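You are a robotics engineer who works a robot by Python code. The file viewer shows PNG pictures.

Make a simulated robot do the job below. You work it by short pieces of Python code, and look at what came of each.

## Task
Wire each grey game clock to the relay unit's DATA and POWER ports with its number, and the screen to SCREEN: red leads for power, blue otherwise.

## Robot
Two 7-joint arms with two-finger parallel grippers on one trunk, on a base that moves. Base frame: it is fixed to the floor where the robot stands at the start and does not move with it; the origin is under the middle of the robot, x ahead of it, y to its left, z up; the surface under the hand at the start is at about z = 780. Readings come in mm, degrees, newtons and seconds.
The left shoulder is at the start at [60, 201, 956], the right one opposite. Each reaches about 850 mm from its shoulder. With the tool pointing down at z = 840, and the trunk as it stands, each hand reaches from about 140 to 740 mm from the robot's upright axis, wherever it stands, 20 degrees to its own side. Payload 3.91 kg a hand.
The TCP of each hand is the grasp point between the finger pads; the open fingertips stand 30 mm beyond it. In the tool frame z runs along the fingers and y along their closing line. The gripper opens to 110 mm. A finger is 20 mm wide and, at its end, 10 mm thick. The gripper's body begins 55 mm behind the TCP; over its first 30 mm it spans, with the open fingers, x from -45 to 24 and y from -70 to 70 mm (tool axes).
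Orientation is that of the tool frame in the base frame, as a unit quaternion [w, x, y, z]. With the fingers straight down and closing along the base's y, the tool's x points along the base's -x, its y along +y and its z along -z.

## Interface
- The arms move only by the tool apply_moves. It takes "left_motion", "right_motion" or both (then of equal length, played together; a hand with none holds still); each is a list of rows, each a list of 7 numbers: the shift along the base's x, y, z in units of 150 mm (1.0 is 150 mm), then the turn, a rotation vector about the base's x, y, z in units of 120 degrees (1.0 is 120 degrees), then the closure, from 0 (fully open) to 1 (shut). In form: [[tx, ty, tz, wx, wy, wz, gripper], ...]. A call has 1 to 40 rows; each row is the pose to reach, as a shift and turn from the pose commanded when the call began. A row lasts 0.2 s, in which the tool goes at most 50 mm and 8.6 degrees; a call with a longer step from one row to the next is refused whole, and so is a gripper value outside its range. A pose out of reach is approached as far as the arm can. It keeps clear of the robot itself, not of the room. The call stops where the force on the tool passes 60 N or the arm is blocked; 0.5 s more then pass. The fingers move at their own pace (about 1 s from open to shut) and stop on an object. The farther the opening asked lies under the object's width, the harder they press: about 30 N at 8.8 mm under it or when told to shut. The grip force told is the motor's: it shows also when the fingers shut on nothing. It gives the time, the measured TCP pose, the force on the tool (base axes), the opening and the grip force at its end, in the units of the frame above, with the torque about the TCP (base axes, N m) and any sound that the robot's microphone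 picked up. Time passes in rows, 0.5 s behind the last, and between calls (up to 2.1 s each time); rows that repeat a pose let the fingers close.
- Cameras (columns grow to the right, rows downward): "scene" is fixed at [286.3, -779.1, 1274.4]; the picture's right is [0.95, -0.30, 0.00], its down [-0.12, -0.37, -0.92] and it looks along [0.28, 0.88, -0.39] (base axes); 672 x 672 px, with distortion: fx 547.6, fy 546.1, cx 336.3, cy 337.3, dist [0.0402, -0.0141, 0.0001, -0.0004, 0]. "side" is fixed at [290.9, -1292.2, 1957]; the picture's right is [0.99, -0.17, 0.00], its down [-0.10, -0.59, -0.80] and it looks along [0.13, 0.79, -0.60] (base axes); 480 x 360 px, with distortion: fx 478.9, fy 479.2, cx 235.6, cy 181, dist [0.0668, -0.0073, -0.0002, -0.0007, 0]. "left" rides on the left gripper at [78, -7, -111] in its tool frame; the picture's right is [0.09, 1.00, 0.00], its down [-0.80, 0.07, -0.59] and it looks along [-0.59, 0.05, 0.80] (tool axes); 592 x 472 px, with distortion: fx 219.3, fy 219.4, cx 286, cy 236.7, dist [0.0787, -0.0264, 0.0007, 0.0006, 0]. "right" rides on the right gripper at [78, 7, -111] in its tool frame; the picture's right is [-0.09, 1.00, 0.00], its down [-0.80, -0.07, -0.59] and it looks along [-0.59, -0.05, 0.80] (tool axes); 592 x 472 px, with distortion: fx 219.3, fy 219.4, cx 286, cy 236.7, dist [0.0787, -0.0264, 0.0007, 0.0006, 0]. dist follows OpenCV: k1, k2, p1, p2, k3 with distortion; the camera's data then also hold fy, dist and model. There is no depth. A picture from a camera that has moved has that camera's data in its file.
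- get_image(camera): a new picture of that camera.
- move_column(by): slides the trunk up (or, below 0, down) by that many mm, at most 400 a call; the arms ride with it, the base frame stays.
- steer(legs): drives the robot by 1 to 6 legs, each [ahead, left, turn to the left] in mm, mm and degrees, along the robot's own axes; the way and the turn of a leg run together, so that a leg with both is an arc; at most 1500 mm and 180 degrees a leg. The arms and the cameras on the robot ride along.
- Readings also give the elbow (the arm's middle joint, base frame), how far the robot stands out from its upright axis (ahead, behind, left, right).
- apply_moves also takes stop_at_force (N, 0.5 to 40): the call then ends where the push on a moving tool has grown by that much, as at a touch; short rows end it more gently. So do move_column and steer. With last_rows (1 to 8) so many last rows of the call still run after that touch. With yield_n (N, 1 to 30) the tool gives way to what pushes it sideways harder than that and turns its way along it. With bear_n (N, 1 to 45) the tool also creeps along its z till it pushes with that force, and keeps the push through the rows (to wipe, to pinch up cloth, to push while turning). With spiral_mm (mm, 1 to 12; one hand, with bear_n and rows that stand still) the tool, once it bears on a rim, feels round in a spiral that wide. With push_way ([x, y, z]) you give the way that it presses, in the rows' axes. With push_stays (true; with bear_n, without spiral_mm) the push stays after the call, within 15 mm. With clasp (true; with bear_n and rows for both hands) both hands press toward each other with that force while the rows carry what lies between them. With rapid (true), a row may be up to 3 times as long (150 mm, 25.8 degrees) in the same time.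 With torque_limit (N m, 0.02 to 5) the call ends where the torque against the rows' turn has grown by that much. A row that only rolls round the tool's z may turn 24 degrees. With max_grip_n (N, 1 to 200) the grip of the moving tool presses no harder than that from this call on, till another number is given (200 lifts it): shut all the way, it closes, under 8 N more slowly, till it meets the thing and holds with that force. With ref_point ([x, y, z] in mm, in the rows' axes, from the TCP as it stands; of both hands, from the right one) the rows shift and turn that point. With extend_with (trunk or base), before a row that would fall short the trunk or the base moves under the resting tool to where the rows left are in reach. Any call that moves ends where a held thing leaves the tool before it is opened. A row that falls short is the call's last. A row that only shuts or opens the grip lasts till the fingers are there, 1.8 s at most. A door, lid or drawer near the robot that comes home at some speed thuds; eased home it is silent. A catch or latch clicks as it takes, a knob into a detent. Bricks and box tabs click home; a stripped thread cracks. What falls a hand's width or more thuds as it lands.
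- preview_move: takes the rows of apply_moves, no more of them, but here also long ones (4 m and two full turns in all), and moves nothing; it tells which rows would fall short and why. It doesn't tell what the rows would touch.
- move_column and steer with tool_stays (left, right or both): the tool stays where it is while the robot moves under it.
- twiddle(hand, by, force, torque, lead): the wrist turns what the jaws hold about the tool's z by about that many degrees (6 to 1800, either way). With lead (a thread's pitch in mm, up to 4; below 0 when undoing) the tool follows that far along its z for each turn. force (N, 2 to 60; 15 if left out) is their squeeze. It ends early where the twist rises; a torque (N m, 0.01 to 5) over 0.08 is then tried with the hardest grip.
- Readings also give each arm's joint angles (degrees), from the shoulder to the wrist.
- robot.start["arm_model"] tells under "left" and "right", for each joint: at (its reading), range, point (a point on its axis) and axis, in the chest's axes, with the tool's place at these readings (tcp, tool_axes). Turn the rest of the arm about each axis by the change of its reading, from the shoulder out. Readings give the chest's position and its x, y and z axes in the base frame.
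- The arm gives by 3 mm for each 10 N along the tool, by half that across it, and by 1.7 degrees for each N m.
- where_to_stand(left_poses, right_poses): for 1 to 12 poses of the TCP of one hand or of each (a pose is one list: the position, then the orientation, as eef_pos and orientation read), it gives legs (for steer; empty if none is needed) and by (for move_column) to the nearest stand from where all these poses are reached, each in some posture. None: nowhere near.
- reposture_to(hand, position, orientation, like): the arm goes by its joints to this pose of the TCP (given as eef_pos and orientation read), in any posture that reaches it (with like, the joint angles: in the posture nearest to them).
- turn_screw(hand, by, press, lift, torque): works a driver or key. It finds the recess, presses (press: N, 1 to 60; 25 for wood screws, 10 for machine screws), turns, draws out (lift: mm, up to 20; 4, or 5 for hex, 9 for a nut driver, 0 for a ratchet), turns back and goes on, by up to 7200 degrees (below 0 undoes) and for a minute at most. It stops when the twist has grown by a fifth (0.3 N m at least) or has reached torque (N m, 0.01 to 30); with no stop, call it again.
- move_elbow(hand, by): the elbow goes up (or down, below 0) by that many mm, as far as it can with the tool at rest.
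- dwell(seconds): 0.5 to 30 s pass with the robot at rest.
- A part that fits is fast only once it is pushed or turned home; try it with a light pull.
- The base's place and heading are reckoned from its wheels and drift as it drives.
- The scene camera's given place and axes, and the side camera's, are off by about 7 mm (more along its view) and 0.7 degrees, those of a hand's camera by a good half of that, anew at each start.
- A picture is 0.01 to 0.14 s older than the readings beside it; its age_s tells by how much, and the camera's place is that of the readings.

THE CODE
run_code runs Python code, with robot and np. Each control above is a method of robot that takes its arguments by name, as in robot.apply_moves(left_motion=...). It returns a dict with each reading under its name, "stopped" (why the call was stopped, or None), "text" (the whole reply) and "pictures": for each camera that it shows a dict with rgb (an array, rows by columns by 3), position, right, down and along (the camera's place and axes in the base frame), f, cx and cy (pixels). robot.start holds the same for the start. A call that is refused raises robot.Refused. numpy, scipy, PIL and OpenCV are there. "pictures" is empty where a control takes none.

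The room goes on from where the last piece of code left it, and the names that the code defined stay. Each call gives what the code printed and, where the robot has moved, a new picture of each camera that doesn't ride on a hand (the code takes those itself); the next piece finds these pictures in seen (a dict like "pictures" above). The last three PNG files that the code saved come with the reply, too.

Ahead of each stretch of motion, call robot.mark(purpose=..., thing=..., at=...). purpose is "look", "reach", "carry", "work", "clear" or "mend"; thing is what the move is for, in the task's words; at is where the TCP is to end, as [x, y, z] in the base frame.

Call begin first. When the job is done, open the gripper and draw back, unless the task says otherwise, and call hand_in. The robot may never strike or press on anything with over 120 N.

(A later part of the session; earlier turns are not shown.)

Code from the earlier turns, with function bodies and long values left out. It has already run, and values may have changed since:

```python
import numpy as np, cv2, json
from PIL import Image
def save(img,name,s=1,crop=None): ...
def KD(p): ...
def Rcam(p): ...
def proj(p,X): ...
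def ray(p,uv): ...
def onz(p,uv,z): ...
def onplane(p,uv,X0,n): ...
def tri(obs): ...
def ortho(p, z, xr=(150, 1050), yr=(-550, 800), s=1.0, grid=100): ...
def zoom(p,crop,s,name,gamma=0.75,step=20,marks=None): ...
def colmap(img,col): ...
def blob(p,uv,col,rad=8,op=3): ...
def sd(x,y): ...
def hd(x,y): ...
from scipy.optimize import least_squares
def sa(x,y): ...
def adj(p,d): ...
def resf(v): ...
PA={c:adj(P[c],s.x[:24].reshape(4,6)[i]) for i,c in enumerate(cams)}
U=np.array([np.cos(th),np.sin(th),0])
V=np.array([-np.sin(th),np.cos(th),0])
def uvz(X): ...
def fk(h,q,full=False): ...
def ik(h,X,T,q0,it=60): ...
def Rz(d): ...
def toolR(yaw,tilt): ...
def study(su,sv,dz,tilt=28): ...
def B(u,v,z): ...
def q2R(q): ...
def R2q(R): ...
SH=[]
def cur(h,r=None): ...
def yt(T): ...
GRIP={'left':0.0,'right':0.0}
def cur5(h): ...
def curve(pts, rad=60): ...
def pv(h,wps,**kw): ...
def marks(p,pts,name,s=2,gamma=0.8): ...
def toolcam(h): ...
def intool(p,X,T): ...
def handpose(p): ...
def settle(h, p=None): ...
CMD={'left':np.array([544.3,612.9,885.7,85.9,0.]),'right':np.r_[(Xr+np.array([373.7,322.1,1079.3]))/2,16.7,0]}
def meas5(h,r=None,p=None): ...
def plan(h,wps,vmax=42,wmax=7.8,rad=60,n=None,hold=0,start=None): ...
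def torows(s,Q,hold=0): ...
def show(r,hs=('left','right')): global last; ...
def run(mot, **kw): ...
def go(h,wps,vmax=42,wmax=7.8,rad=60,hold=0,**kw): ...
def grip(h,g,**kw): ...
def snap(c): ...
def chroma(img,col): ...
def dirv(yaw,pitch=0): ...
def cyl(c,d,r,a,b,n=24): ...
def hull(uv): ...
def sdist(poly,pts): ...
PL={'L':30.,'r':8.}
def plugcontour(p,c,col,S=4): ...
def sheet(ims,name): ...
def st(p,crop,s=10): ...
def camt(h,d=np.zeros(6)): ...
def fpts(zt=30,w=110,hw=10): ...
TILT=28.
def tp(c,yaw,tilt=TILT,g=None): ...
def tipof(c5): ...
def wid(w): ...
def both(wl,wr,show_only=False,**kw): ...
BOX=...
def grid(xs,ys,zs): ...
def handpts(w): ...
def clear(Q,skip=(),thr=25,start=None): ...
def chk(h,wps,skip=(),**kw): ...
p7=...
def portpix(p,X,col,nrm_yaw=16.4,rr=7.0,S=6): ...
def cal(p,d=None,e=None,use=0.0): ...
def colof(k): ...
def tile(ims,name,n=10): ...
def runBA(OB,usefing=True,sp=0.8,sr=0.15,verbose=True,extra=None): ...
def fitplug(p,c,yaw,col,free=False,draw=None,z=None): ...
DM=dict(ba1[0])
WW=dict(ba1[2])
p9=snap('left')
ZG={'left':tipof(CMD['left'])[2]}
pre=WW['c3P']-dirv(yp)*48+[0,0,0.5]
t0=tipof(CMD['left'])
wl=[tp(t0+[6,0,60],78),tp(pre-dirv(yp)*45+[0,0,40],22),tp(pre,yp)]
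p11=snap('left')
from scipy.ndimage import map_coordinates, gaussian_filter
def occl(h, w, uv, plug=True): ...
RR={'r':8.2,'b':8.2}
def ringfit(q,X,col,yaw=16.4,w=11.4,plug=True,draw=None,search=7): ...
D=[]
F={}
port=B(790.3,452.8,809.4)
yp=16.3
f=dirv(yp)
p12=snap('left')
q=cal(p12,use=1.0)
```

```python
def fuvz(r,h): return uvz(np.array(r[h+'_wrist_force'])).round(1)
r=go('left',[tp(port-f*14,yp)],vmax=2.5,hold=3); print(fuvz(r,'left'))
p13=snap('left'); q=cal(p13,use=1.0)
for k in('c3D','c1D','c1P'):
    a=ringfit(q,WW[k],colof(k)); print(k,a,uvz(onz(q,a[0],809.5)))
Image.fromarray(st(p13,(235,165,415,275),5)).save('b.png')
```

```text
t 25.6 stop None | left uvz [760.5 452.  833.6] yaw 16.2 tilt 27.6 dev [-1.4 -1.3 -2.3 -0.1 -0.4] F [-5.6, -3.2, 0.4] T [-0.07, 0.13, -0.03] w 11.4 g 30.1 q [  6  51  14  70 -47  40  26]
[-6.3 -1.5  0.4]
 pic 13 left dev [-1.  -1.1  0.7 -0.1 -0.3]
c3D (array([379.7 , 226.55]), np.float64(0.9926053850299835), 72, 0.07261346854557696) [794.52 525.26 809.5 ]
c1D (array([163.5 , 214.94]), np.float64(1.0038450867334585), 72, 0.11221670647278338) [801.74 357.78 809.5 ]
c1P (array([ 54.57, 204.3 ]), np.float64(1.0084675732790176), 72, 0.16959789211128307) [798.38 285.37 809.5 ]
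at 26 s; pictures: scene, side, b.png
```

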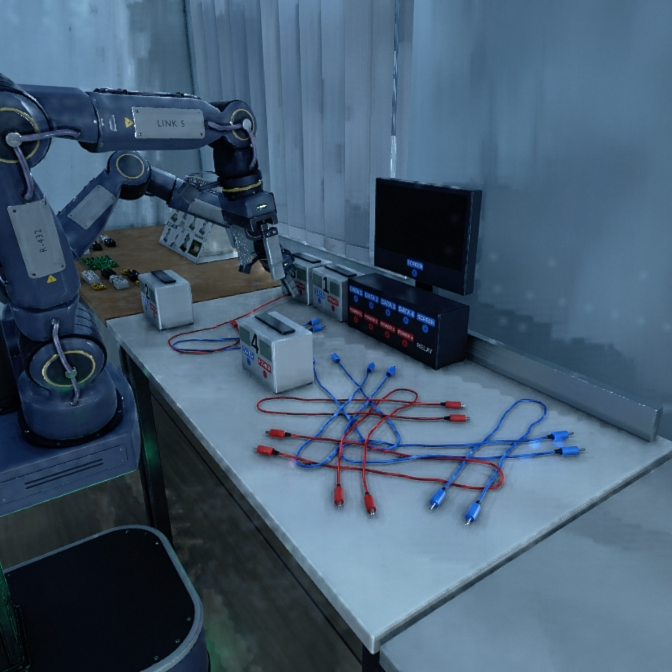

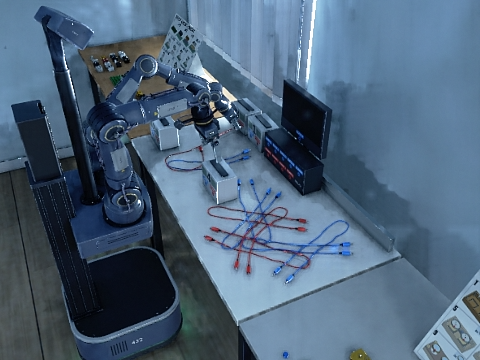

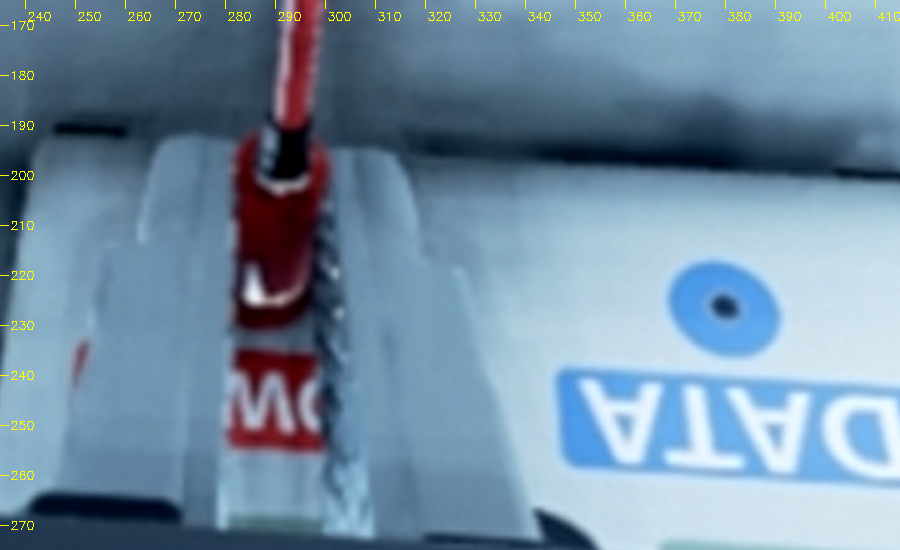

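```python
def hf(h):  # camera in a level frame at the fingertip centre: x along the plug, y left, z up
    c=camt(h,DM[h]); T=toolR(0,TILT); q=dict(c); q['position']=T@(c['position']-[0,0,30])
    for k in('right','down','along'): q[k]=T@c[k]
    return q
H=hf('left'); print(H['position'])
def prof(p,u0,u1,v0,v1):
    m=chroma(p['rgb'],'r')[v0:v1,u0:u1].mean(1); g=p['rgb'][v0:v1,u0:u1].mean((1,2)); return [(v0+i,round(float(a),2),int(b)) for i,(a,b) in enumerate(zip(m,g))]
print(prof(p13,286,291,221,238)); print(prof(p12,286,291,221,238))
for d in(24,22,20,18,16,14,13):
    print(d,[proj(H,np.array([d,0,z])).round(1).tolist() for z in(0.4,0.4+8.2)])
print('plug front top',[proj(H,np.array([d,0,6.4])).round(1).tolist() for d in(12,13,14)])
zoom(SH[2],(395,10,485,90),6,'a.png',step=10); zoom(p11,(0,110,70,180),6,'b.png',step=10)
ps=snap('scene'); zoom(ps,(255,265,325,320),10,'c.png',step=10)
```

```text
[-129.22   -8.94   85.76]
[(221, 0.27, 86), (222, 0.22, 101), (223, 0.17, 118), (224, 0.08, 153), (225, 0.06, 177), (226, 0.15, 109), (227, 0.54, 41), (228, 0.85, 32), (229, 0.84, 33), (230, 0.47, 46), (231, 0.09, 74), (232, -0.11, 97), (233, -0.16, 107), (234, -0.06, 107), (235, 0.21, 82), (236, 0.75, 54), (237, 1.11, 47)]
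[(221, 0.22, 113), (222, 0.19, 124), (223, 0.15, 139), (224, 0.06, 169), (225, 0.04, 181), (226, 0.11, 110), (227, 0.47, 41), (228, 0.82, 32), (229, 0.92, 34), (230, 0.79, 37), (231, 0.35, 55), (232, 0.02, 83), (233, -0.14, 98), (234, -0.14, 103), (235, 0.0, 96), (236, 0.36, 68), (237, 0.92, 47)]
24 [[286.8, 223.8], [286.3, 232.9]]
22 [[287.0, 222.5], [286.5, 231.8]]
20 [[287.2, 221.3], [286.8, 230.6]]
18 [[287.4, 220.0], [287.0, 229.4]]
16 [[287.6, 218.7], [287.2, 228.2]]
14 [[287.8, 217.4], [287.4, 226.9]]
13 [[287.9, 216.7], [287.5, 226.3]]
plug front top [[287.7, 223.0], [287.6, 223.7], [287.5, 224.3]]
at 26 s; pictures: a.png, b.png, c.png
```

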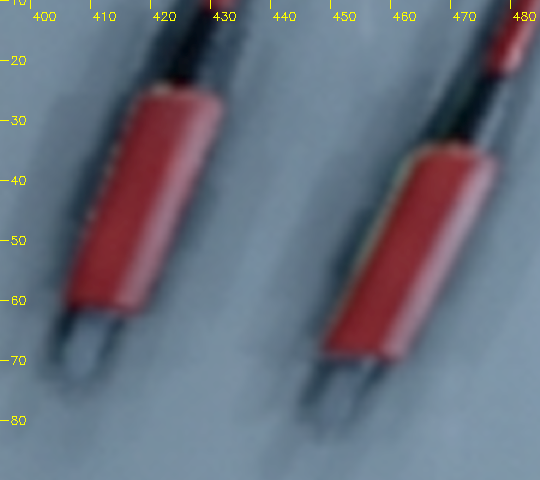

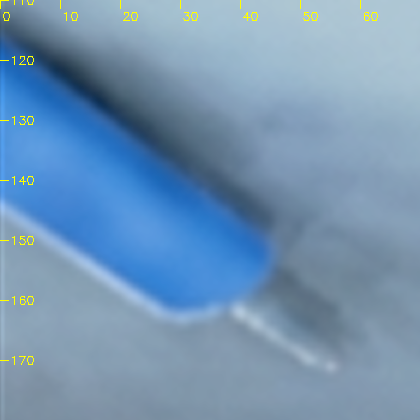

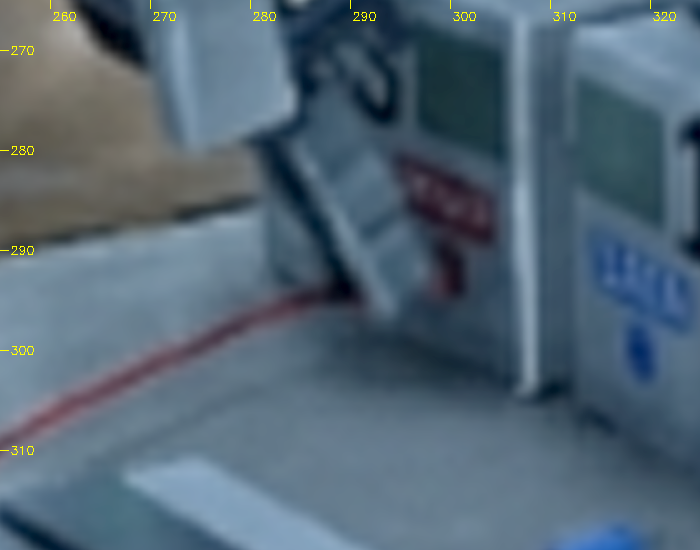

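```python
r=go('left',[tp(port-f*10.5+V*-0.3,yp)],vmax=1.5,hold=3); print(fuvz(r,'left'))
p14=snap('left'); q=cal(p14,use=1.0)
for k in('c3D','c1D','c1P'):
    a=ringfit(q,WW[k]+U*4,colof(k)); print(k,a,uvz(onz(q,a[0],809.5)))
print(prof(p14,286,291,221,238))
Image.fromarray(st(p14,(235,165,415,275),5)).save('b.png')
```

```text
t 27.1 stop None | left uvz [765.  451.8 834.3] yaw 16.4 tilt 27.7 dev [-0.5 -0.9 -1.6  0.1 -0.3] F [-2.2, -2.4, -0.8] T [-0.07, 0.07, -0.06] w 11.4 g 29.8 q [  6  52  14  68 -47  40  26]
[-2.8 -1.7 -0.8]
 pic 15 left dev [-0.4 -0.8 -0.4 -0.1 -0.1]
c3D (array([380.56, 225.59]), np.float64(1.0094035564368429), 72, 0.10838841286577718) [796.44 524.89 809.5 ]
c1D (array([160.36, 211.97]), np.float64(1.031442423245011), 72, 0.12954816300711092) [801.04 356.98 809.5 ]
c1P (array([ 48.39, 200.81]), np.float64(1.0368737092677318), 72, 0.18164179863676344) [797.61 284.49 809.5 ]
[(221, 0.24, 79), (222, 0.22, 89), (223, 0.18, 98), (224, 0.08, 138), (225, 0.05, 172), (226, 0.13, 107), (227, 0.49, 38), (228, 0.8, 29), (229, 0.8, 30), (230, 0.45, 41), (231, 0.08, 66), (232, -0.12, 88), (233, -0.16, 99), (234, -0.06, 101), (235, 0.22, 78), (236, 0.73, 53), (237, 1.07, 47)]
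at 27 s; pictures: scene, side, b.png
```

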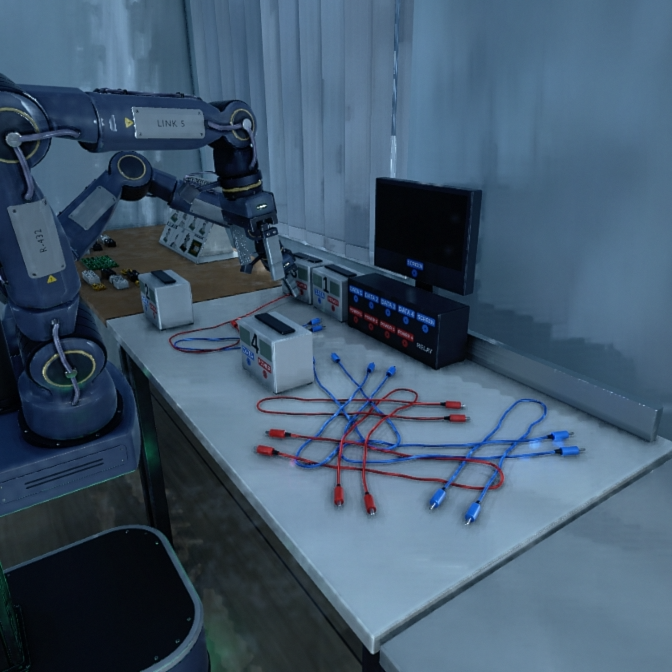

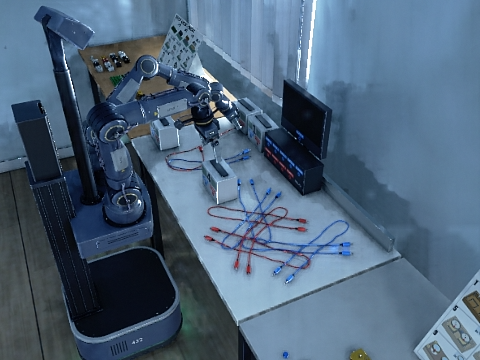

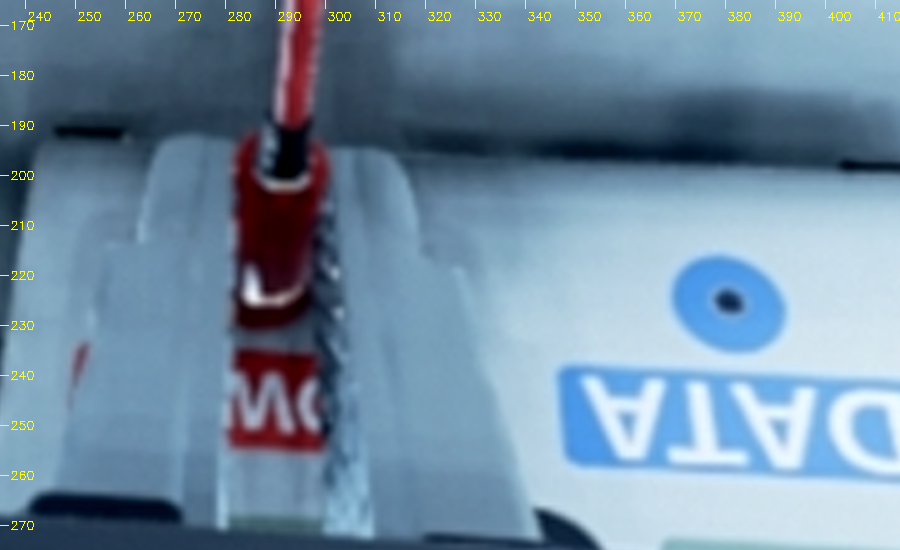

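```python
def orthoT(p,z,ur=(280,940),vr=(-540,640),s=1.0,grid=100,gamma=0.8):
    us=np.arange(ur[1],ur[0],-1/s); vs=np.arange(vr[1],vr[0],-1/s); Vv,Uu=np.meshgrid(vs,us)
    X=Uu[...,None]*U+Vv[...,None]*V+[0,0,z]; uv=proj(p,X).astype(np.float32)
    im=np.ascontiguousarray(cv2.remap(p['rgb'],uv[...,0],uv[...,1],cv2.INTER_CUBIC)); im=(255*(im/255.)**gamma).astype(np.uint8)
    if grid:
        for x in range(int(np.ceil(ur[0]/grid))*grid,int(ur[1])+1,grid):
            r_=int((ur[1]-x)*s); cv2.putText(im,str(x),(2,r_-2),0,0.45,(255,255,0),1)
            for y in range(int(np.ceil(vr[0]/grid))*grid,int(vr[1])+1,grid): cv2.drawMarker(im,(int((vr[1]-y)*s),r_),(255,255,0),cv2.MARKER_CROSS,7,1)
        for y in range(int(np.ceil(vr[0]/grid))*grid,int(vr[1])+1,grid): cv2.putText(im,str(y),(int((vr[1]-y)*s)+2,12),0,0.45,(255,255,0),1)
    return im
def fixed(c):
    p=robot.get_image(camera=c)['pictures'][c]; q=dict(PA[c]); q['rgb']=p['rgb']; return q
sc=fixed('scene')
zoom(sc,(440,320,672,480),5,'a.png')
Image.fromarray(orthoT(sc,780.5,(780,1000),(-560,0),2,50)).save('b.png')
zoom(SH[2],(0,140,200,330),5,'c.png')
```

```text
at 27 s; pictures: a.png, b.png, c.png
```

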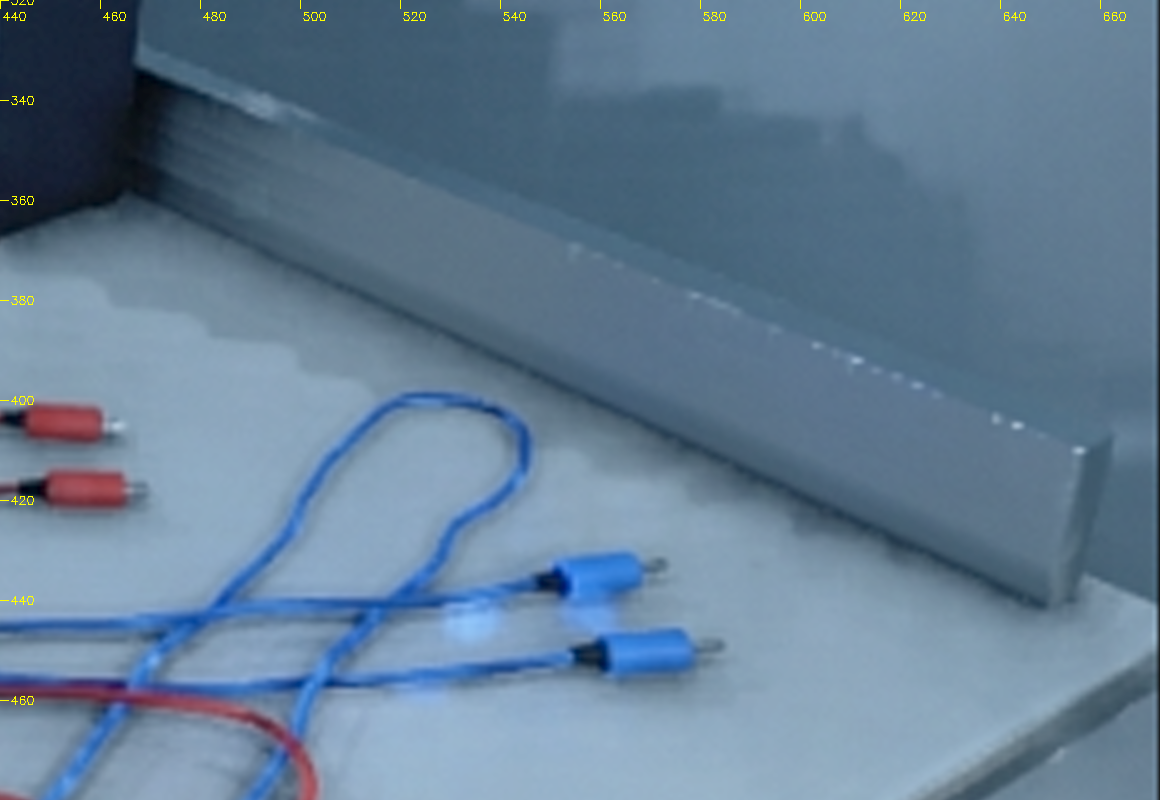

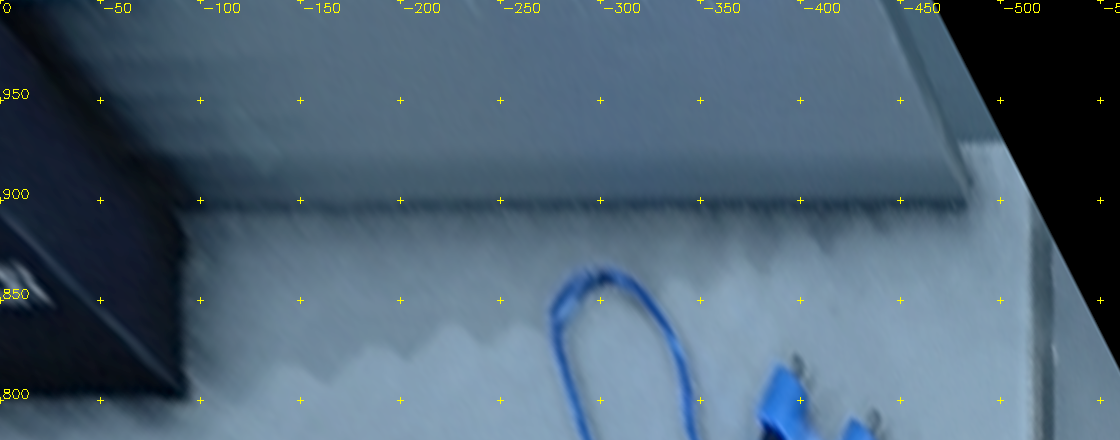

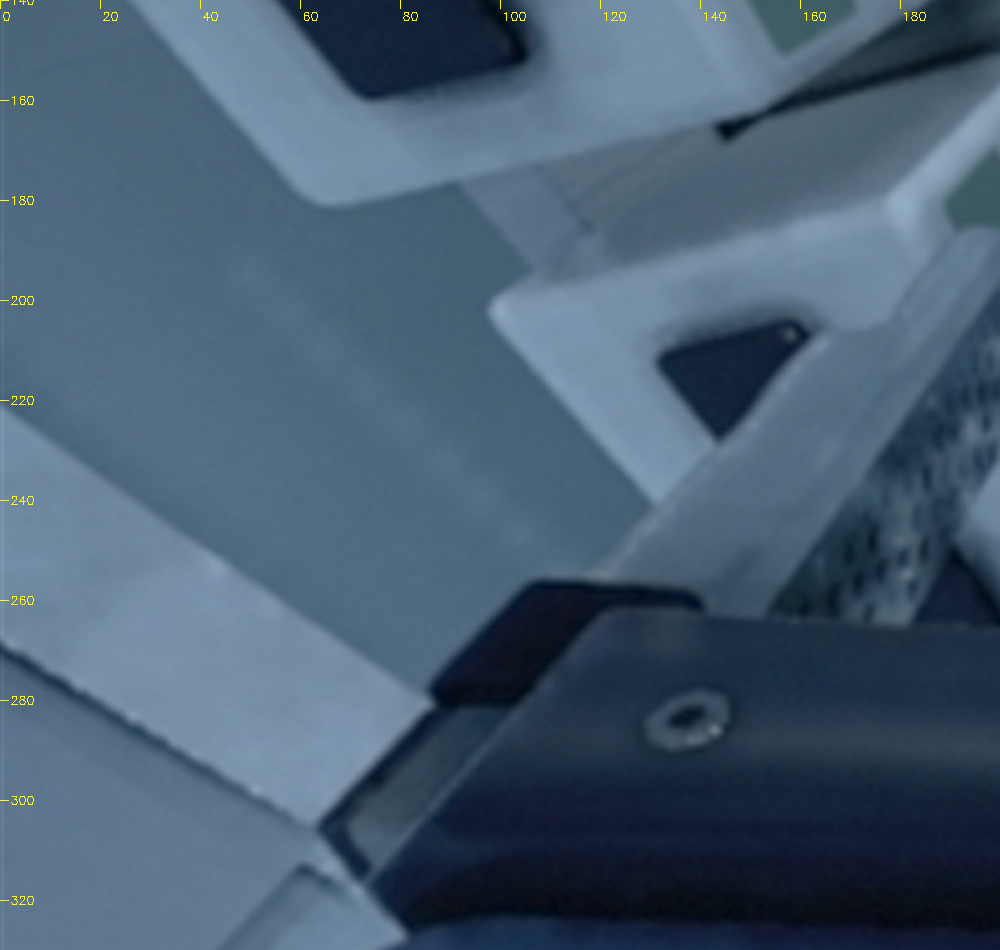

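```python
def bear(h,f,n,rows=8,**kw):
    r=robot.apply_moves(**{h+'_motion':[[0,0,0,0,0,0,GRIP[h]]]*rows},bear_n=n,push_way=[float(v) for v in f],**kw)
    show(r,(h,)); return r
c_before=CMD['left'].copy()
r=bear('left',f,14,10); print(fuvz(r,'left'))
p16=snap('left'); q=cal(p16,use=0)
for k in('c3D','c1D','c1P'):
    a=ringfit(q,WW[k]+U*(14 if k=='c3D' else 0),colof(k)); print(k,a,uvz(onz(q,a[0],809.5)) if a else None)
print(prof(p16,286,291,221,238))
Image.fromarray(st(p16,(235,165,415,275),5)).save('b.png')
```

```text
t 29.5 stop None | left uvz [770.  453.1 834.7] yaw 16.5 tilt 27.3 dev [ 3.9  1.8 -1.2  0.2 -0.7] F [-10.1, -2.7, 1.6] T [-0.06, 0.21, 0.07] w 11.4 g 29.9 q [  6  53  14  66 -47  42  25]
  # heard: snap
[-10.5   0.3   1.6]
 pic 16 left dev [ 3.6  2.3  1.2  0.  -0.6]
c3D (array([382.76, 223.13]), np.float64(1.0583508929981664), 72, 0.1459491700007444) [798.28 527.13 809.5 ]
c1D (array([154.83, 207.69]), np.float64(1.0294906217011137), 72, 0.13923751597879766) [800.04 356.37 809.5 ]
c1P (array([ 37.93, 195.83]), np.float64(1.0319493713941734), 72, 0.1984147527898003) [796.23 283.43 809.5 ]
[(221, 0.23, 78), (222, 0.22, 88), (223, 0.19, 95), (224, 0.06, 135), (225, 0.03, 167), (226, 0.06, 102), (227, 0.12, 35), (228, -0.03, 42), (229, -0.18, 65), (230, -0.22, 72), (231, -0.12, 74), (232, 0.14, 59), (233, 0.62, 39), (234, 1.08, 30), (235, 1.17, 30), (236, 0.98, 34), (237, 0.6, 52)]
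at 29 s; pictures: scene, side, b.png
```

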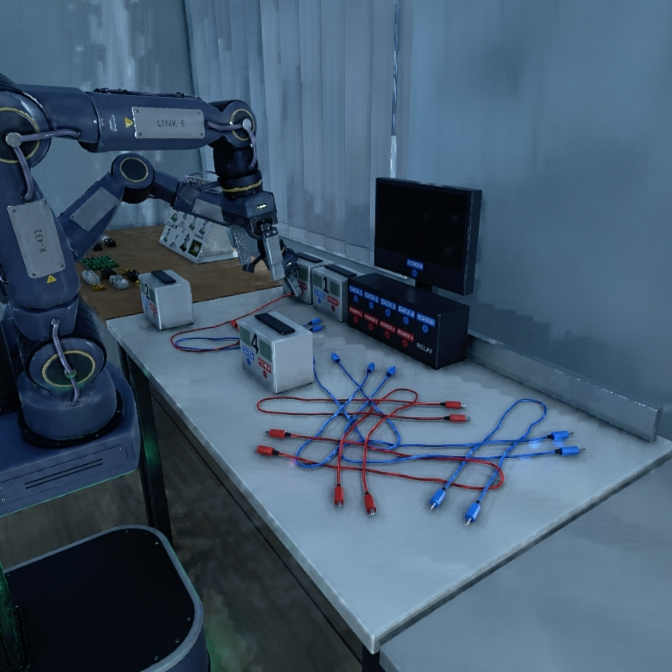

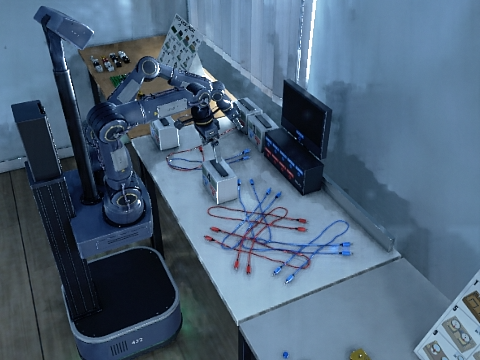

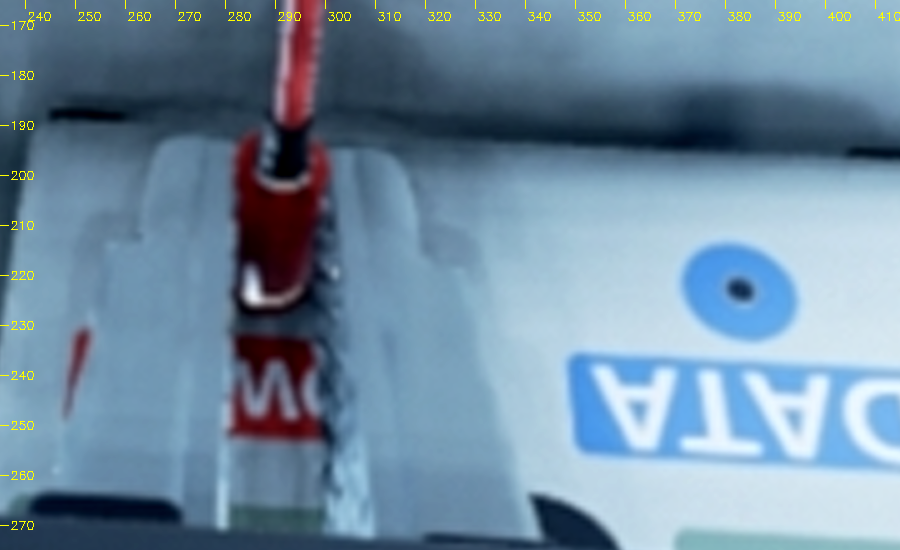

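```python
print(r['text'])
def recmd(h,r,p,keep_rot=True):
    m=(meas5(h,r)+meas5(h,p=p))/2; T=toolR(*CMD[h][3:5]); Ft=T.T@np.array(r[h+'_wrist_force'])
    X=m[:3]-T@(Ft*[0.15,0.15,0.3]); CMD[h]=np.r_[X,CMD[h][3:5] if keep_rot else m[3:5]]
    return X
print(uvz(recmd('left',r,p16)),uvz(c_before[:3]))
c=CMD['left']
r=go('left',[list(c[:3]-f*3.6)+list(c[3:])],vmax=2,hold=3); print(fuvz(r,'left'))
p17=snap('left'); print(prof(p17,286,291,221,238))
```

```text
time: 29.5
left_eef_pos: [610.7, 652.1, 834.7]
left_orientation: [0.233, -0.139, 0.962, 0.036]
left_wrist_force: [-10.1, -2.7, 1.6]
left_mean force: [-8.66, -3.62, 0.98]
left_wrist_torque: [-0.06, 0.21, 0.07]
left_gripper_width: 11.4
left_gripper_force: 29.9
left_joint angles: [6.0, 53.0, 14.4, 65.8, -46.7, 41.9, 24.9]
left_elbow: [231.9, 630.1, 1137.2]
right_eef_pos: [434.6, 117.3, 1060.8]
right_orientation: [0.086, -0.146, 0.986, 0.012]
right_wrist_force: [-0.2, -0.1, 0.2]
right_mean force: [-0.02, -0.03, 0.09]
right_wrist_torque: [0.0, -0.01, -0.01]
right_gripper_width: 110.0
right_gripper_force: 0.2
right_joint angles: [2.2, -4.8, 13.0, 100.3, -20.9, 78.5, 12.2]
right_elbow: [127.4, -43.1, 1269.8]
left joints allow a turn about the tool's z of: [200.0, -200.0]
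trunk travel left (down, up): [-400.0, 190.0]
robot x, y, heading: [-1.3, 253.4, 16.8]
stands out: [720.0, 287.0, 371.0, 383.0]
chest position: [4.2, 250.9, 954.5]
chest axes: [[0.9574, 0.2888, -0.001], [-0.2888, 0.9574, 0.0001], [0.001, 0.0002, 1.0]]
heard: snap
[771.9  453.38 834.82] [765.72 452.54 835.89]
t 30.9 stop None | left uvz [769.7 453.1 834.5] yaw 16.3 tilt 27.8 dev [ 1.5  0.1 -0.3  0.  -0.2] F [-3.9, -1.6, 0.2] T [-0.05, 0.08, 0.01] w 11.4 g 29.3 q [  6  53  14  67 -47  41  25]
[-4.2 -0.4  0.2]
 pic 17 left dev [ 2.5  0.2  0.8  0.1 -0.2]
[(221, 0.24, 65), (222, 0.24, 74), (223, 0.2, 79), (224, 0.08, 111), (225, 0.04, 141), (226, 0.08, 87), (227, 0.18, 29), (228, 0.02, 36), (229, -0.14, 56), (230, -0.2, 62), (231, -0.12, 63), (232, 0.12, 51), (233, 0.58, 35), (234, 1.06, 26), (235, 1.16, 26), (236, 1.0, 30), (237, 0.61, 46)]
at 31 s; pictures: scene, side
```

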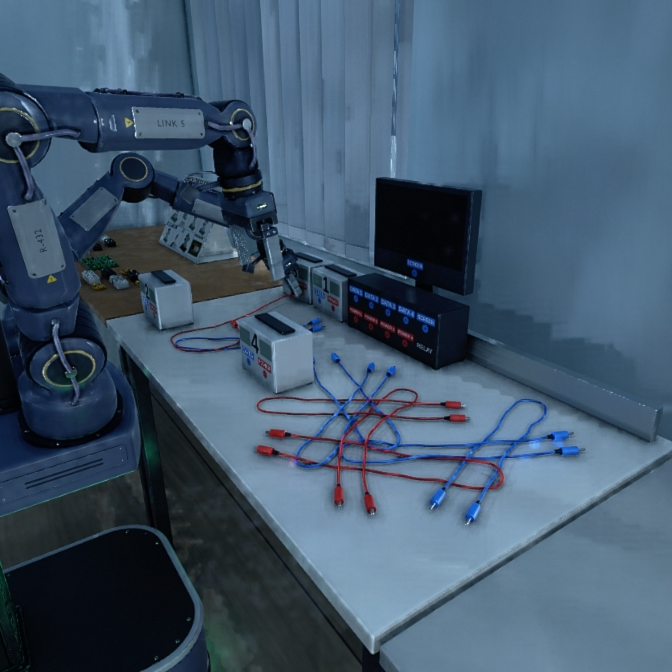

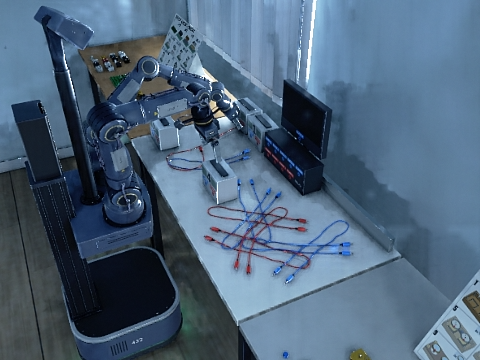

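```python
def fuvz(r,h): return uvz(np.array(r.get(h+'_mean force',r[h+'_wrist_force']))).round(1)
print(fuvz(r,'left'))
CMD['left'][:3]+=f*4.2
c=CMD['left']
r=go('left',[list(c[:3]-f*4.5)+list(c[3:])],vmax=2.5,hold=3); print(fuvz(r,'left'))
p18=snap('left'); print(prof(p18,286,291,221,238))
```

```text
[-3.6 -0.   0.3]
t 32.4 stop None | left uvz [767.4 452.3 835.4] yaw 16.5 tilt 28.2 dev [-0.2 -1.2  0.6  0.2  0.2] F [4.0, 2.5, 0.0] T [0.03, -0.05, 0.06] w 11.4 g 30.4 q [  6  52  14  68 -47  40  26]
[ 3.2  1.2 -1.1]
 pic 18 left dev [-1.   1.4  0.7  0.   0.3]
[(221, 0.21, 74), (222, 0.21, 87), (223, 0.19, 93), (224, 0.08, 128), (225, 0.05, 161), (226, 0.09, 100), (227, 0.21, 35), (228, 0.05, 44), (229, -0.11, 68), (230, -0.19, 74), (231, -0.14, 77), (232, 0.05, 69), (233, 0.45, 47), (234, 1.01, 33), (235, 1.19, 32), (236, 1.03, 36), (237, 0.69, 51)]
at 32 s; pictures: scene, side
```

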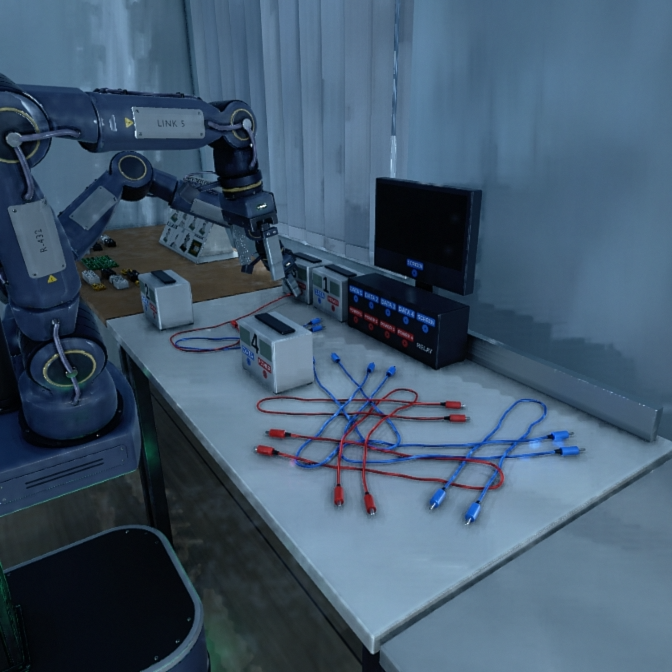

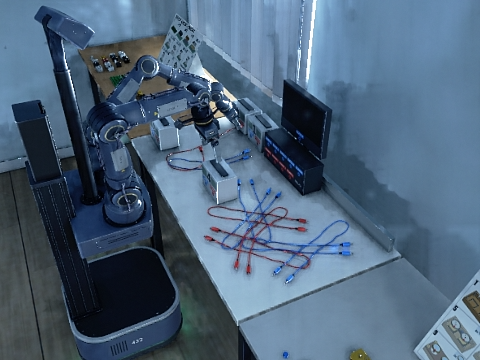

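```python
t0=tipof(CMD['left']); yp=CMD['left'][3]
wait=B(620,520,960)
robot.mark(purpose='clear',thing='red plug in POWER of clock 3',at=tp(wait,16.4,15)[:3])
r=grip('left',wid(34))
wl=[tp(t0-f*22+[0,0,45],yp),tp(wait,16.4,15)]
chk('left',wl,rad=30); r=go('left',wl,rad=30,vmax=36)
p19=snap('left'); p20=snap('right')
Image.fromarray(np.hstack([orthoT(cal(p19),784,(300,850),(50,620),1.2),orthoT(cal(p20),784,(300,850),(50,620),1.2)])).save('a.png')
```

```text
t 33.4 stop None | left uvz [765.9 452.5 834.3] yaw 16.5 tilt 28.2 dev [-1.7 -1.5 -0.5  0.2  0.2] F [0.1, -1.0, -0.6] T [0.0, -0.02, -0.01] w 34.5 g 0.1 q [  6  52  14  69 -48  40  26]
left 7 rows clear: {('finger', 'c3'): (-3.6, 0), ('body', 'c1'): (15.5, 0), ('body', 'c3'): (7.5, 0)}
t 35.5 stop None | left uvz [609.7 518.5 990.2] yaw 16.2 tilt 15.3 dev [-2.  -2.1  1.2 -0.2  0.3] F [0.0, -0.4, 0.3] T [0.04, 0.03, 0.01] w 34.5 g 0.1 q [ 13  21  20  83 -30  65  12]
 pic 19 left dev [-2.8 -1.7  2.3 -0.2  0.3]
 pic 20 right dev [-0.7 -0.1  0.7 -0.1 -0.1]
at 35 s; pictures: scene, side, a.png
```

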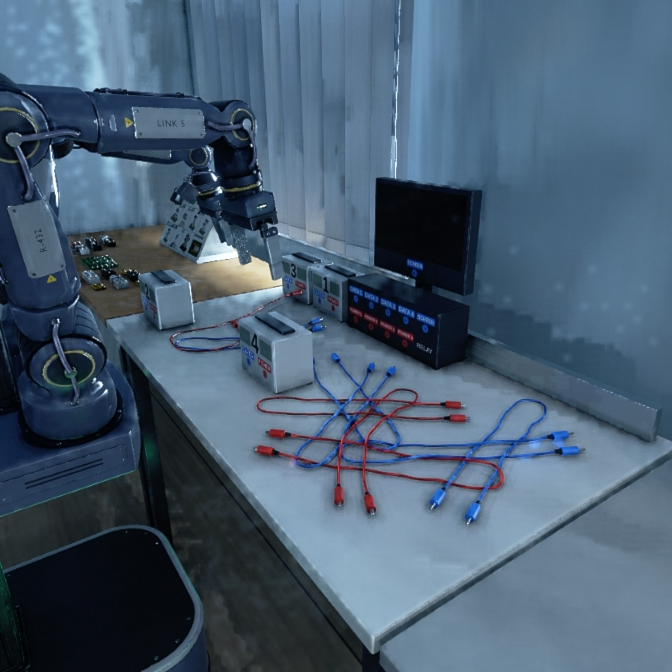

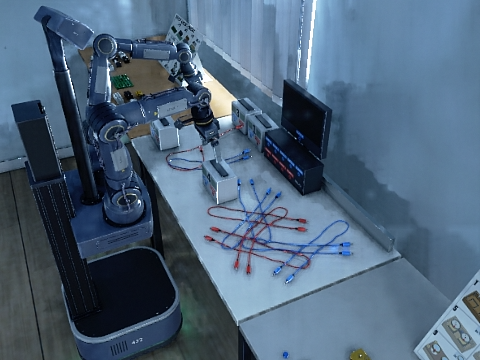

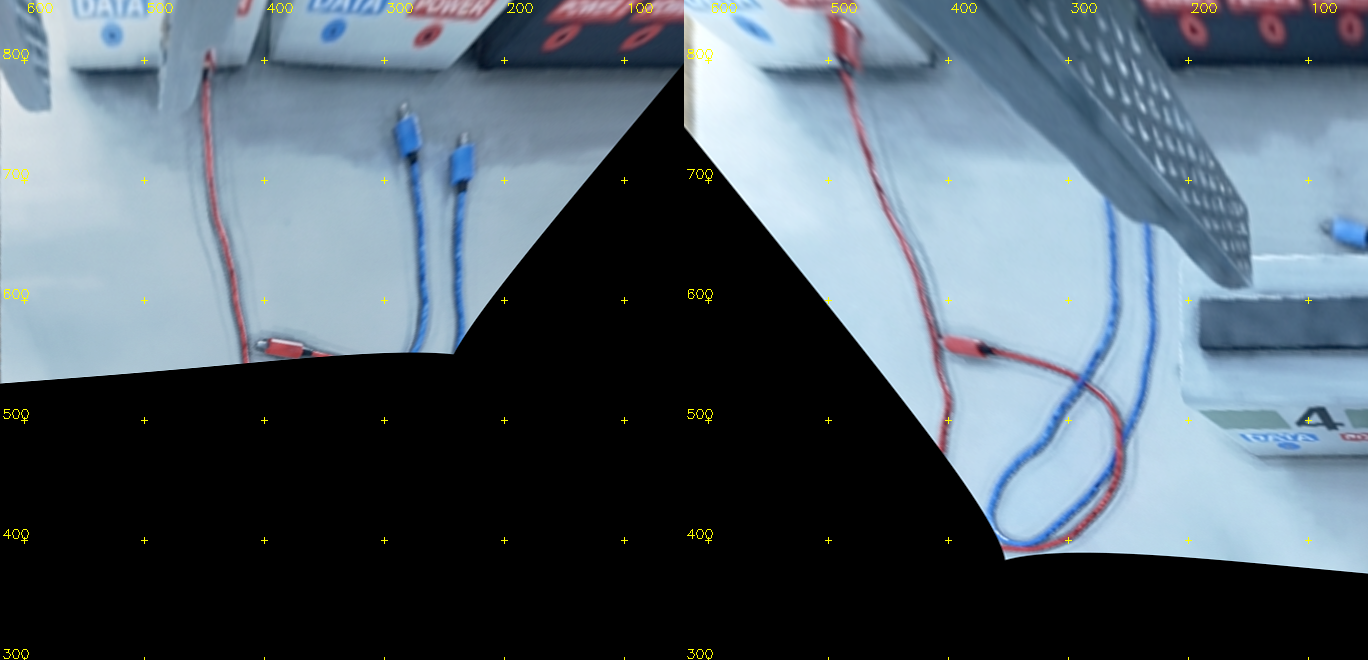

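```python
def rebias(h,p,g=0.7,r=None):
    d=(meas5(h,r or last)+meas5(h,p=p))/2-CMD[h]; CMD[h][:3]+=g*d[:3]; p['cmd']=CMD[h].copy()
rebias('left',p19)
PL.update(L=26.,r=6.05); ZP=786.6
BOX['c3']=[843,490,45,74,780,906,0]; BOX['c1']=[843,321,45,74,780,906,0]; BOX['rel']=[838,62,43,162,780,912,0]; BOX['scr']=[874,52,16,152,900,1146,0]; BOX['c4']=[515,73,45,74,780,906,0]; BOX['wall']=[962,50,65,900,780,1500,0]; ZT=780.5
D=[]
X,y,_,e=fitplug(cal(p19,use=0.5),B(738,280,ZP),24,'b',draw=D); print(uvz(X),y,e)
def prewp(X,y,w=34,up=48,back=12): return tp(np.array(X)+[0,0,up]-dirv(y)*back,y,TILT,wid(w))
wl=[tp(X+[0,0,120]-dirv(y)*40,y-2,24),prewp(X,y)]
chk('left',wl); pv('left',wl)
robot.mark(purpose='reach',thing='blue lead, plug for clock 3',at=tp(X,y)[:3])
r=go('left',wl,vmax=38)
p21=snap('left')
X,y,_,e=fitplug(cal(p21,use=1),X,y,'b',draw=D); print(uvz(X),y,e); sheet(D,'a.png')
```

```text
[732.01 284.34 786.6 ] 30.487440881342636 0.49699163117346995
left 10 rows clear: {}
10 every row is in reach
t 38.2 stop None | left uvz [706.4 279.1 860.9] yaw 30.6 tilt 27.8 dev [-0.6  1.  -0.2  0.1 -0.2] F [-0.8, -0.1, -0.8] T [-0.02, 0.02, 0.01] w 34.5 g 0.1 q [-18  54   9  74 -57  51  68]
 pic 21 left dev [-0.   0.7  1.1 -0.  -0.1]
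[732.96 279.98 786.6 ] 29.83000319841902 1.672615752053781
at 38 s; pictures: scene, side, a.png
```

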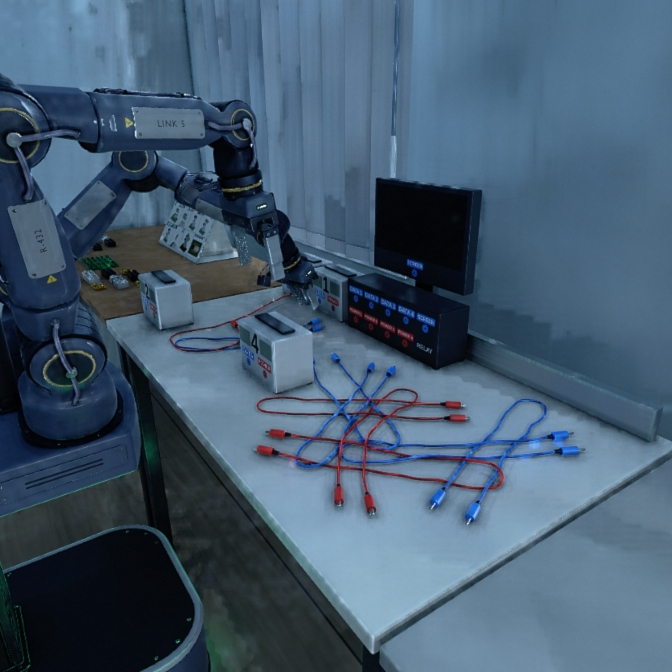

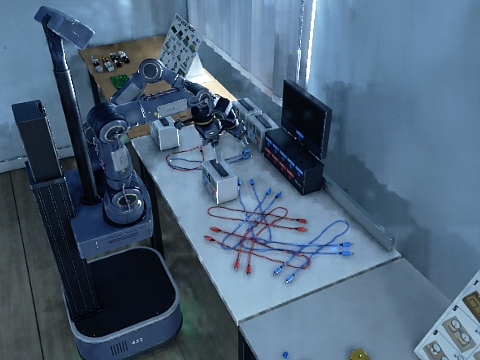

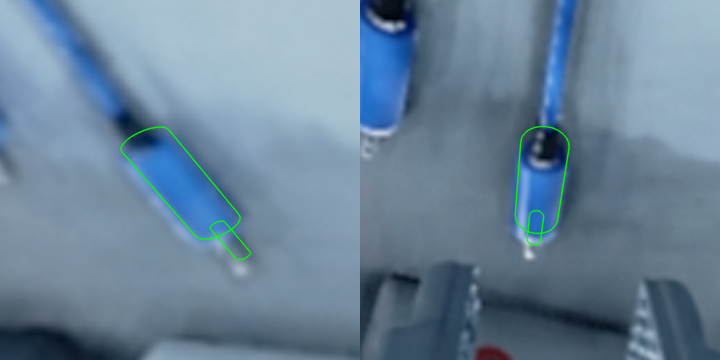

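```python
a=st(p21,(255,130,320,200),10); b=zoom(cv2.applyColorMap(np.clip(chroma(p21['rgb'],'b')*200,0,255).astype(np.uint8),cv2.COLORMAP_VIRIDIS)[...,::-1].copy(),(255,130,320,200),10,None,1,10)
Image.fromarray(np.hstack([a,b])).save('a.png')
```

```text
at 38 s; pictures: a.png
```

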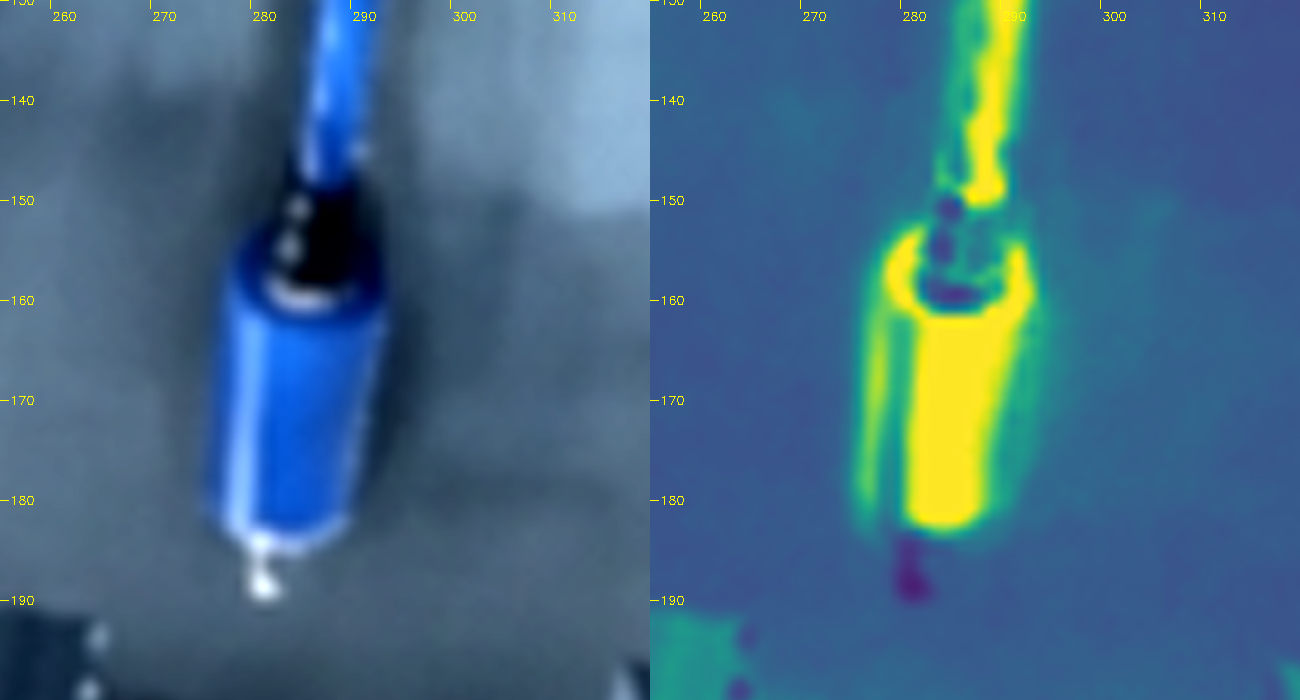

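```python
def plugcontour(p,c,col,S=4):
    uv=proj(p,c); sc=p['f']/((c-p['position'])@p['along']); rad=int(sc*34)+4
    x0,y0=max(int(uv[0])-rad,0),max(int(uv[1])-rad,0)
    w=p['rgb'][y0:int(uv[1])+rad+1,x0:int(uv[0])+rad+1]; up=lambda a: cv2.resize(a,None,fx=S,fy=S,interpolation=cv2.INTER_CUBIC)
    m=chroma(w,col); wf=w.astype(np.float32); sel=np.abs(m-np.median(m))<0.12; bg=np.median(wf[sel],0)
    kmax=np.percentile(wf[sel]@bg/(bg@bg),90)
    kk=np.clip(wf@bg/(bg@bg),0,kmax); d=up(np.linalg.norm(wf-kk[...,None]*bg,axis=-1)/np.linalg.norm(bg))
    m=up(m); hi=np.percentile(m,96); lo=np.percentile(m,40); b=((m>lo+0.45*(hi-lo))&(d>0.1)).astype(np.uint8)
    el=lambda k: cv2.getStructuringElement(cv2.MORPH_ELLIPSE,(k,k))
    k=int(sc*7*S)|1; b=cv2.morphologyEx(b,cv2.MORPH_CLOSE,np.ones((5,5),np.uint8)); o=cv2.morphologyEx(b,cv2.MORPH_OPEN,el(k))
    n,lab,st_,ce=cv2.connectedComponentsWithStats(o); ce=(ce[1:]+0.5)/S-0.5+[x0,y0]; i=np.argmin(np.linalg.norm(ce-uv,axis=1))
    core=(lab==i+1).astype(np.uint8); thr=0.4*np.median(d[core>0])
    b2=((d>thr)&(cv2.dilate(core,el(int(sc*11*S)|1))>0)).astype(np.uint8)|core
    b2=cv2.morphologyEx(b2,cv2.MORPH_CLOSE,el(int(sc*2*S)|1)); b2=cv2.morphologyEx(b2,cv2.MORPH_OPEN,el(int(sc*5*S)|1))
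    cs=max(cv2.findContours(b2,cv2.RETR_EXTERNAL,cv2.CHAIN_APPROX_NONE)[0],key=len)[::2,0]
    return (cs+0.5)/S-0.5+[x0,y0],ce[i]
def fitplug(p,c,yaw,col,free=False,draw=None):
    c=np.array(c,float); pts,ce=plugcontour(p,c,col); c0=onz(p,ce,c[2])
    hp=hull(pts); pts=pts[np.abs(sdist(hp,pts))<0.7]; allp=pts
    def f(v):
        return np.r_[sdist(hull(proj(p,cyl(np.r_[v[:2],c[2]],dirv(v[2]),PL['r'],-13,13))),pts)-v[3],v[3]*3]
    best=None
    for dy in(0,-25,25):
        s=least_squares(f,[c0[0],c0[1],yaw+dy,0],loss='soft_l1',f_scale=0.4,diff_step=1e-4)
        if best is None or s.cost<best.cost: best=s
    v=best.x; X=np.r_[v[:2],c[2]]; d=dirv(v[2])
    if (X-p['position'])@d>0.35*np.linalg.norm(X-p['position']):  # seen from behind: the relief hides the rear end
        a,b=proj(p,X-d*13),proj(p,X+d*13); t=(pts-a)@(b-a)/((b-a)@(b-a)); pts=pts[t>0.12]
        best=least_squares(f,v,loss='soft_l1',f_scale=0.4,diff_step=1e-4); v=best.x; X=np.r_[v[:2],c[2]]
    if draw is not None:
        uv=proj(p,X); sc=p['f']/((X-p['position'])@p['along']); rad=int(sc*42)+4; z=300/(2*rad); x0,y0=int(uv[0])-rad,int(uv[1])-rad
        im=zoom(p,(x0,y0,x0+2*rad,y0+2*rad),z,None,step=0)
        for a in [cyl(X,dirv(v[2]),PL['r'],-13,13),cyl(X,dirv(v[2]),2,13,13+(9.5 if col=='r' else 14))]:
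            cv2.polylines(im,[((hull(proj(p,a))-[x0,y0])*z*16).astype(np.int32)],True,(0,255,0),1,cv2.LINE_AA,4)
        draw.append(cv2.resize(im,(300,300)))
    return X,v[2],v[3],float(np.sqrt(np.mean(best.fun**2)))
D=[]
for p,c,y_,col in[(p7,np.r_[368,530,ZP],81,'r'),(p9,np.r_[368,530,ZP],81,'r'),(p19,X,30,'b'),(p21,X,30,'b')]:
    o=fitplug(cal(p,use=1),c,y_,col,draw=D); print(o,uvz(o[0]))
sheet(D,'a.png')
```

```text
(array([368.32, 529.77, 786.6 ]), np.float64(81.34733148440304), np.float64(0.21071007060036118), 0.1938306207472678) [502.91 404.23 786.6 ]
(array([367.33, 529.56, 786.6 ]), np.float64(82.28071639500007), np.float64(0.10407960275958153), 1.1959709143896995) [501.91 404.3  786.6 ]
(array([621.64, 479.95, 786.6 ]), np.float64(30.988010915031953), np.float64(0.6262500095065646), 0.3290144956618143) [731.86 284.91 786.6 ]
(array([626.52, 476.68, 786.6 ]), np.float64(27.808205394743883), np.float64(0.8673379786627973), 0.6784235867861366) [735.62 280.39 786.6 ]
at 38 s; pictures: a.png
```

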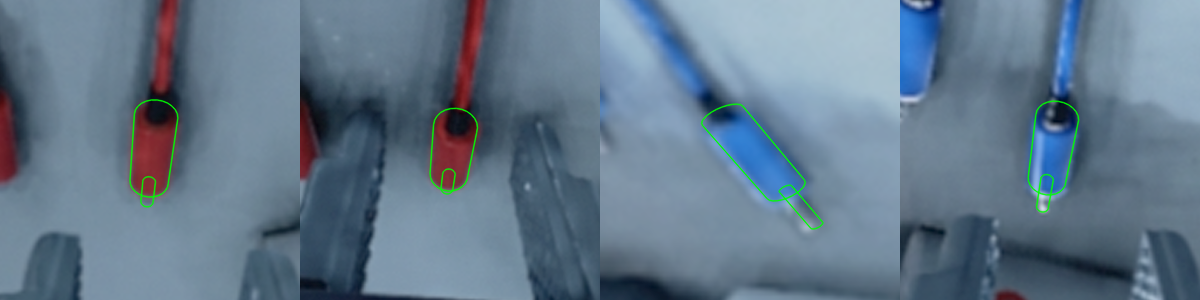

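```python
ZG['right']=786.7
def mforce(r,h): return np.array(r.get(h+'_mean force',r[h+'_wrist_force']))
def take(h,X,y,close=True):
    g=np.array([X[0],X[1],ZG[h]-0.9])
    r=go(h,[tp(g+[0,0,22],y),tp(g,y)],vmax=16,rad=10,hold=3); fz=mforce(r,h)[2]; print('  Fz',fz)
    for i in range(3):
        if fz>0.9: break
        g[2]-=1.2; r=go(h,[tp(g,y)],hold=2); fz=mforce(r,h)[2]; print('  Fz',fz)
    if fz>14 or fz<0.9 or not close: print('  NOT closing'); return snap(h)
    c=CMD[h].copy(); c[2]+=max(0,(fz-0.3)/2.8)
    Q=np.array([np.r_[c,1.0]]); r=run({h:(torows(np.r_[CMD[h],0],Q)*2,Q)})
    print('  tip z',tipof(CMD[h])[2]); ZG[h]=0.5*ZG[h]+0.5*tipof(CMD[h])[2]
    return snap(h)
X,y=o[0],28.3
p22=take('left',X,y); Image.fromarray(st(p22,(255,175,325,245),6)).save('b.png')
```

```text
t 39.9 stop None | left uvz [721.2 277.8 812.9] yaw 28.5 tilt 27.8 dev [-0.7  0.1  0.6  0.2 -0.2] F [-0.5, 0.2, -0.6] T [0.02, -0.02, 0.0] w 34.5 g 0.1 q [-17  59   7  72 -59  46  68]
  Fz 0.16
t 40.6 stop None | left uvz [721.2 278.1 811.3] yaw 28.5 tilt 27.9 dev [-0.8  0.4  0.2  0.2 -0.1] F [0.5, 0.1, 1.0] T [-0.01, -0.02, 0.0] w 34.5 g 0.0 q [-17  59   7  72 -59  45  68]
  Fz 1.56
t 41.8 stop None | left uvz [721.2 278.2 811.4] yaw 28.5 tilt 27.8 dev [-0.8  0.5 -0.2  0.2 -0.2] F [1.2, 0.4, -0.1] T [-0.01, -0.02, 0.02] w 11.4 g 30.2 q [-17  59   7  72 -59  46  68]
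  tip z 785.0753449793377
 pic 22 left dev [ 0.1  0.3 -0.5  0.1 -0. ]
at 42 s; pictures: scene, side, b.png
```

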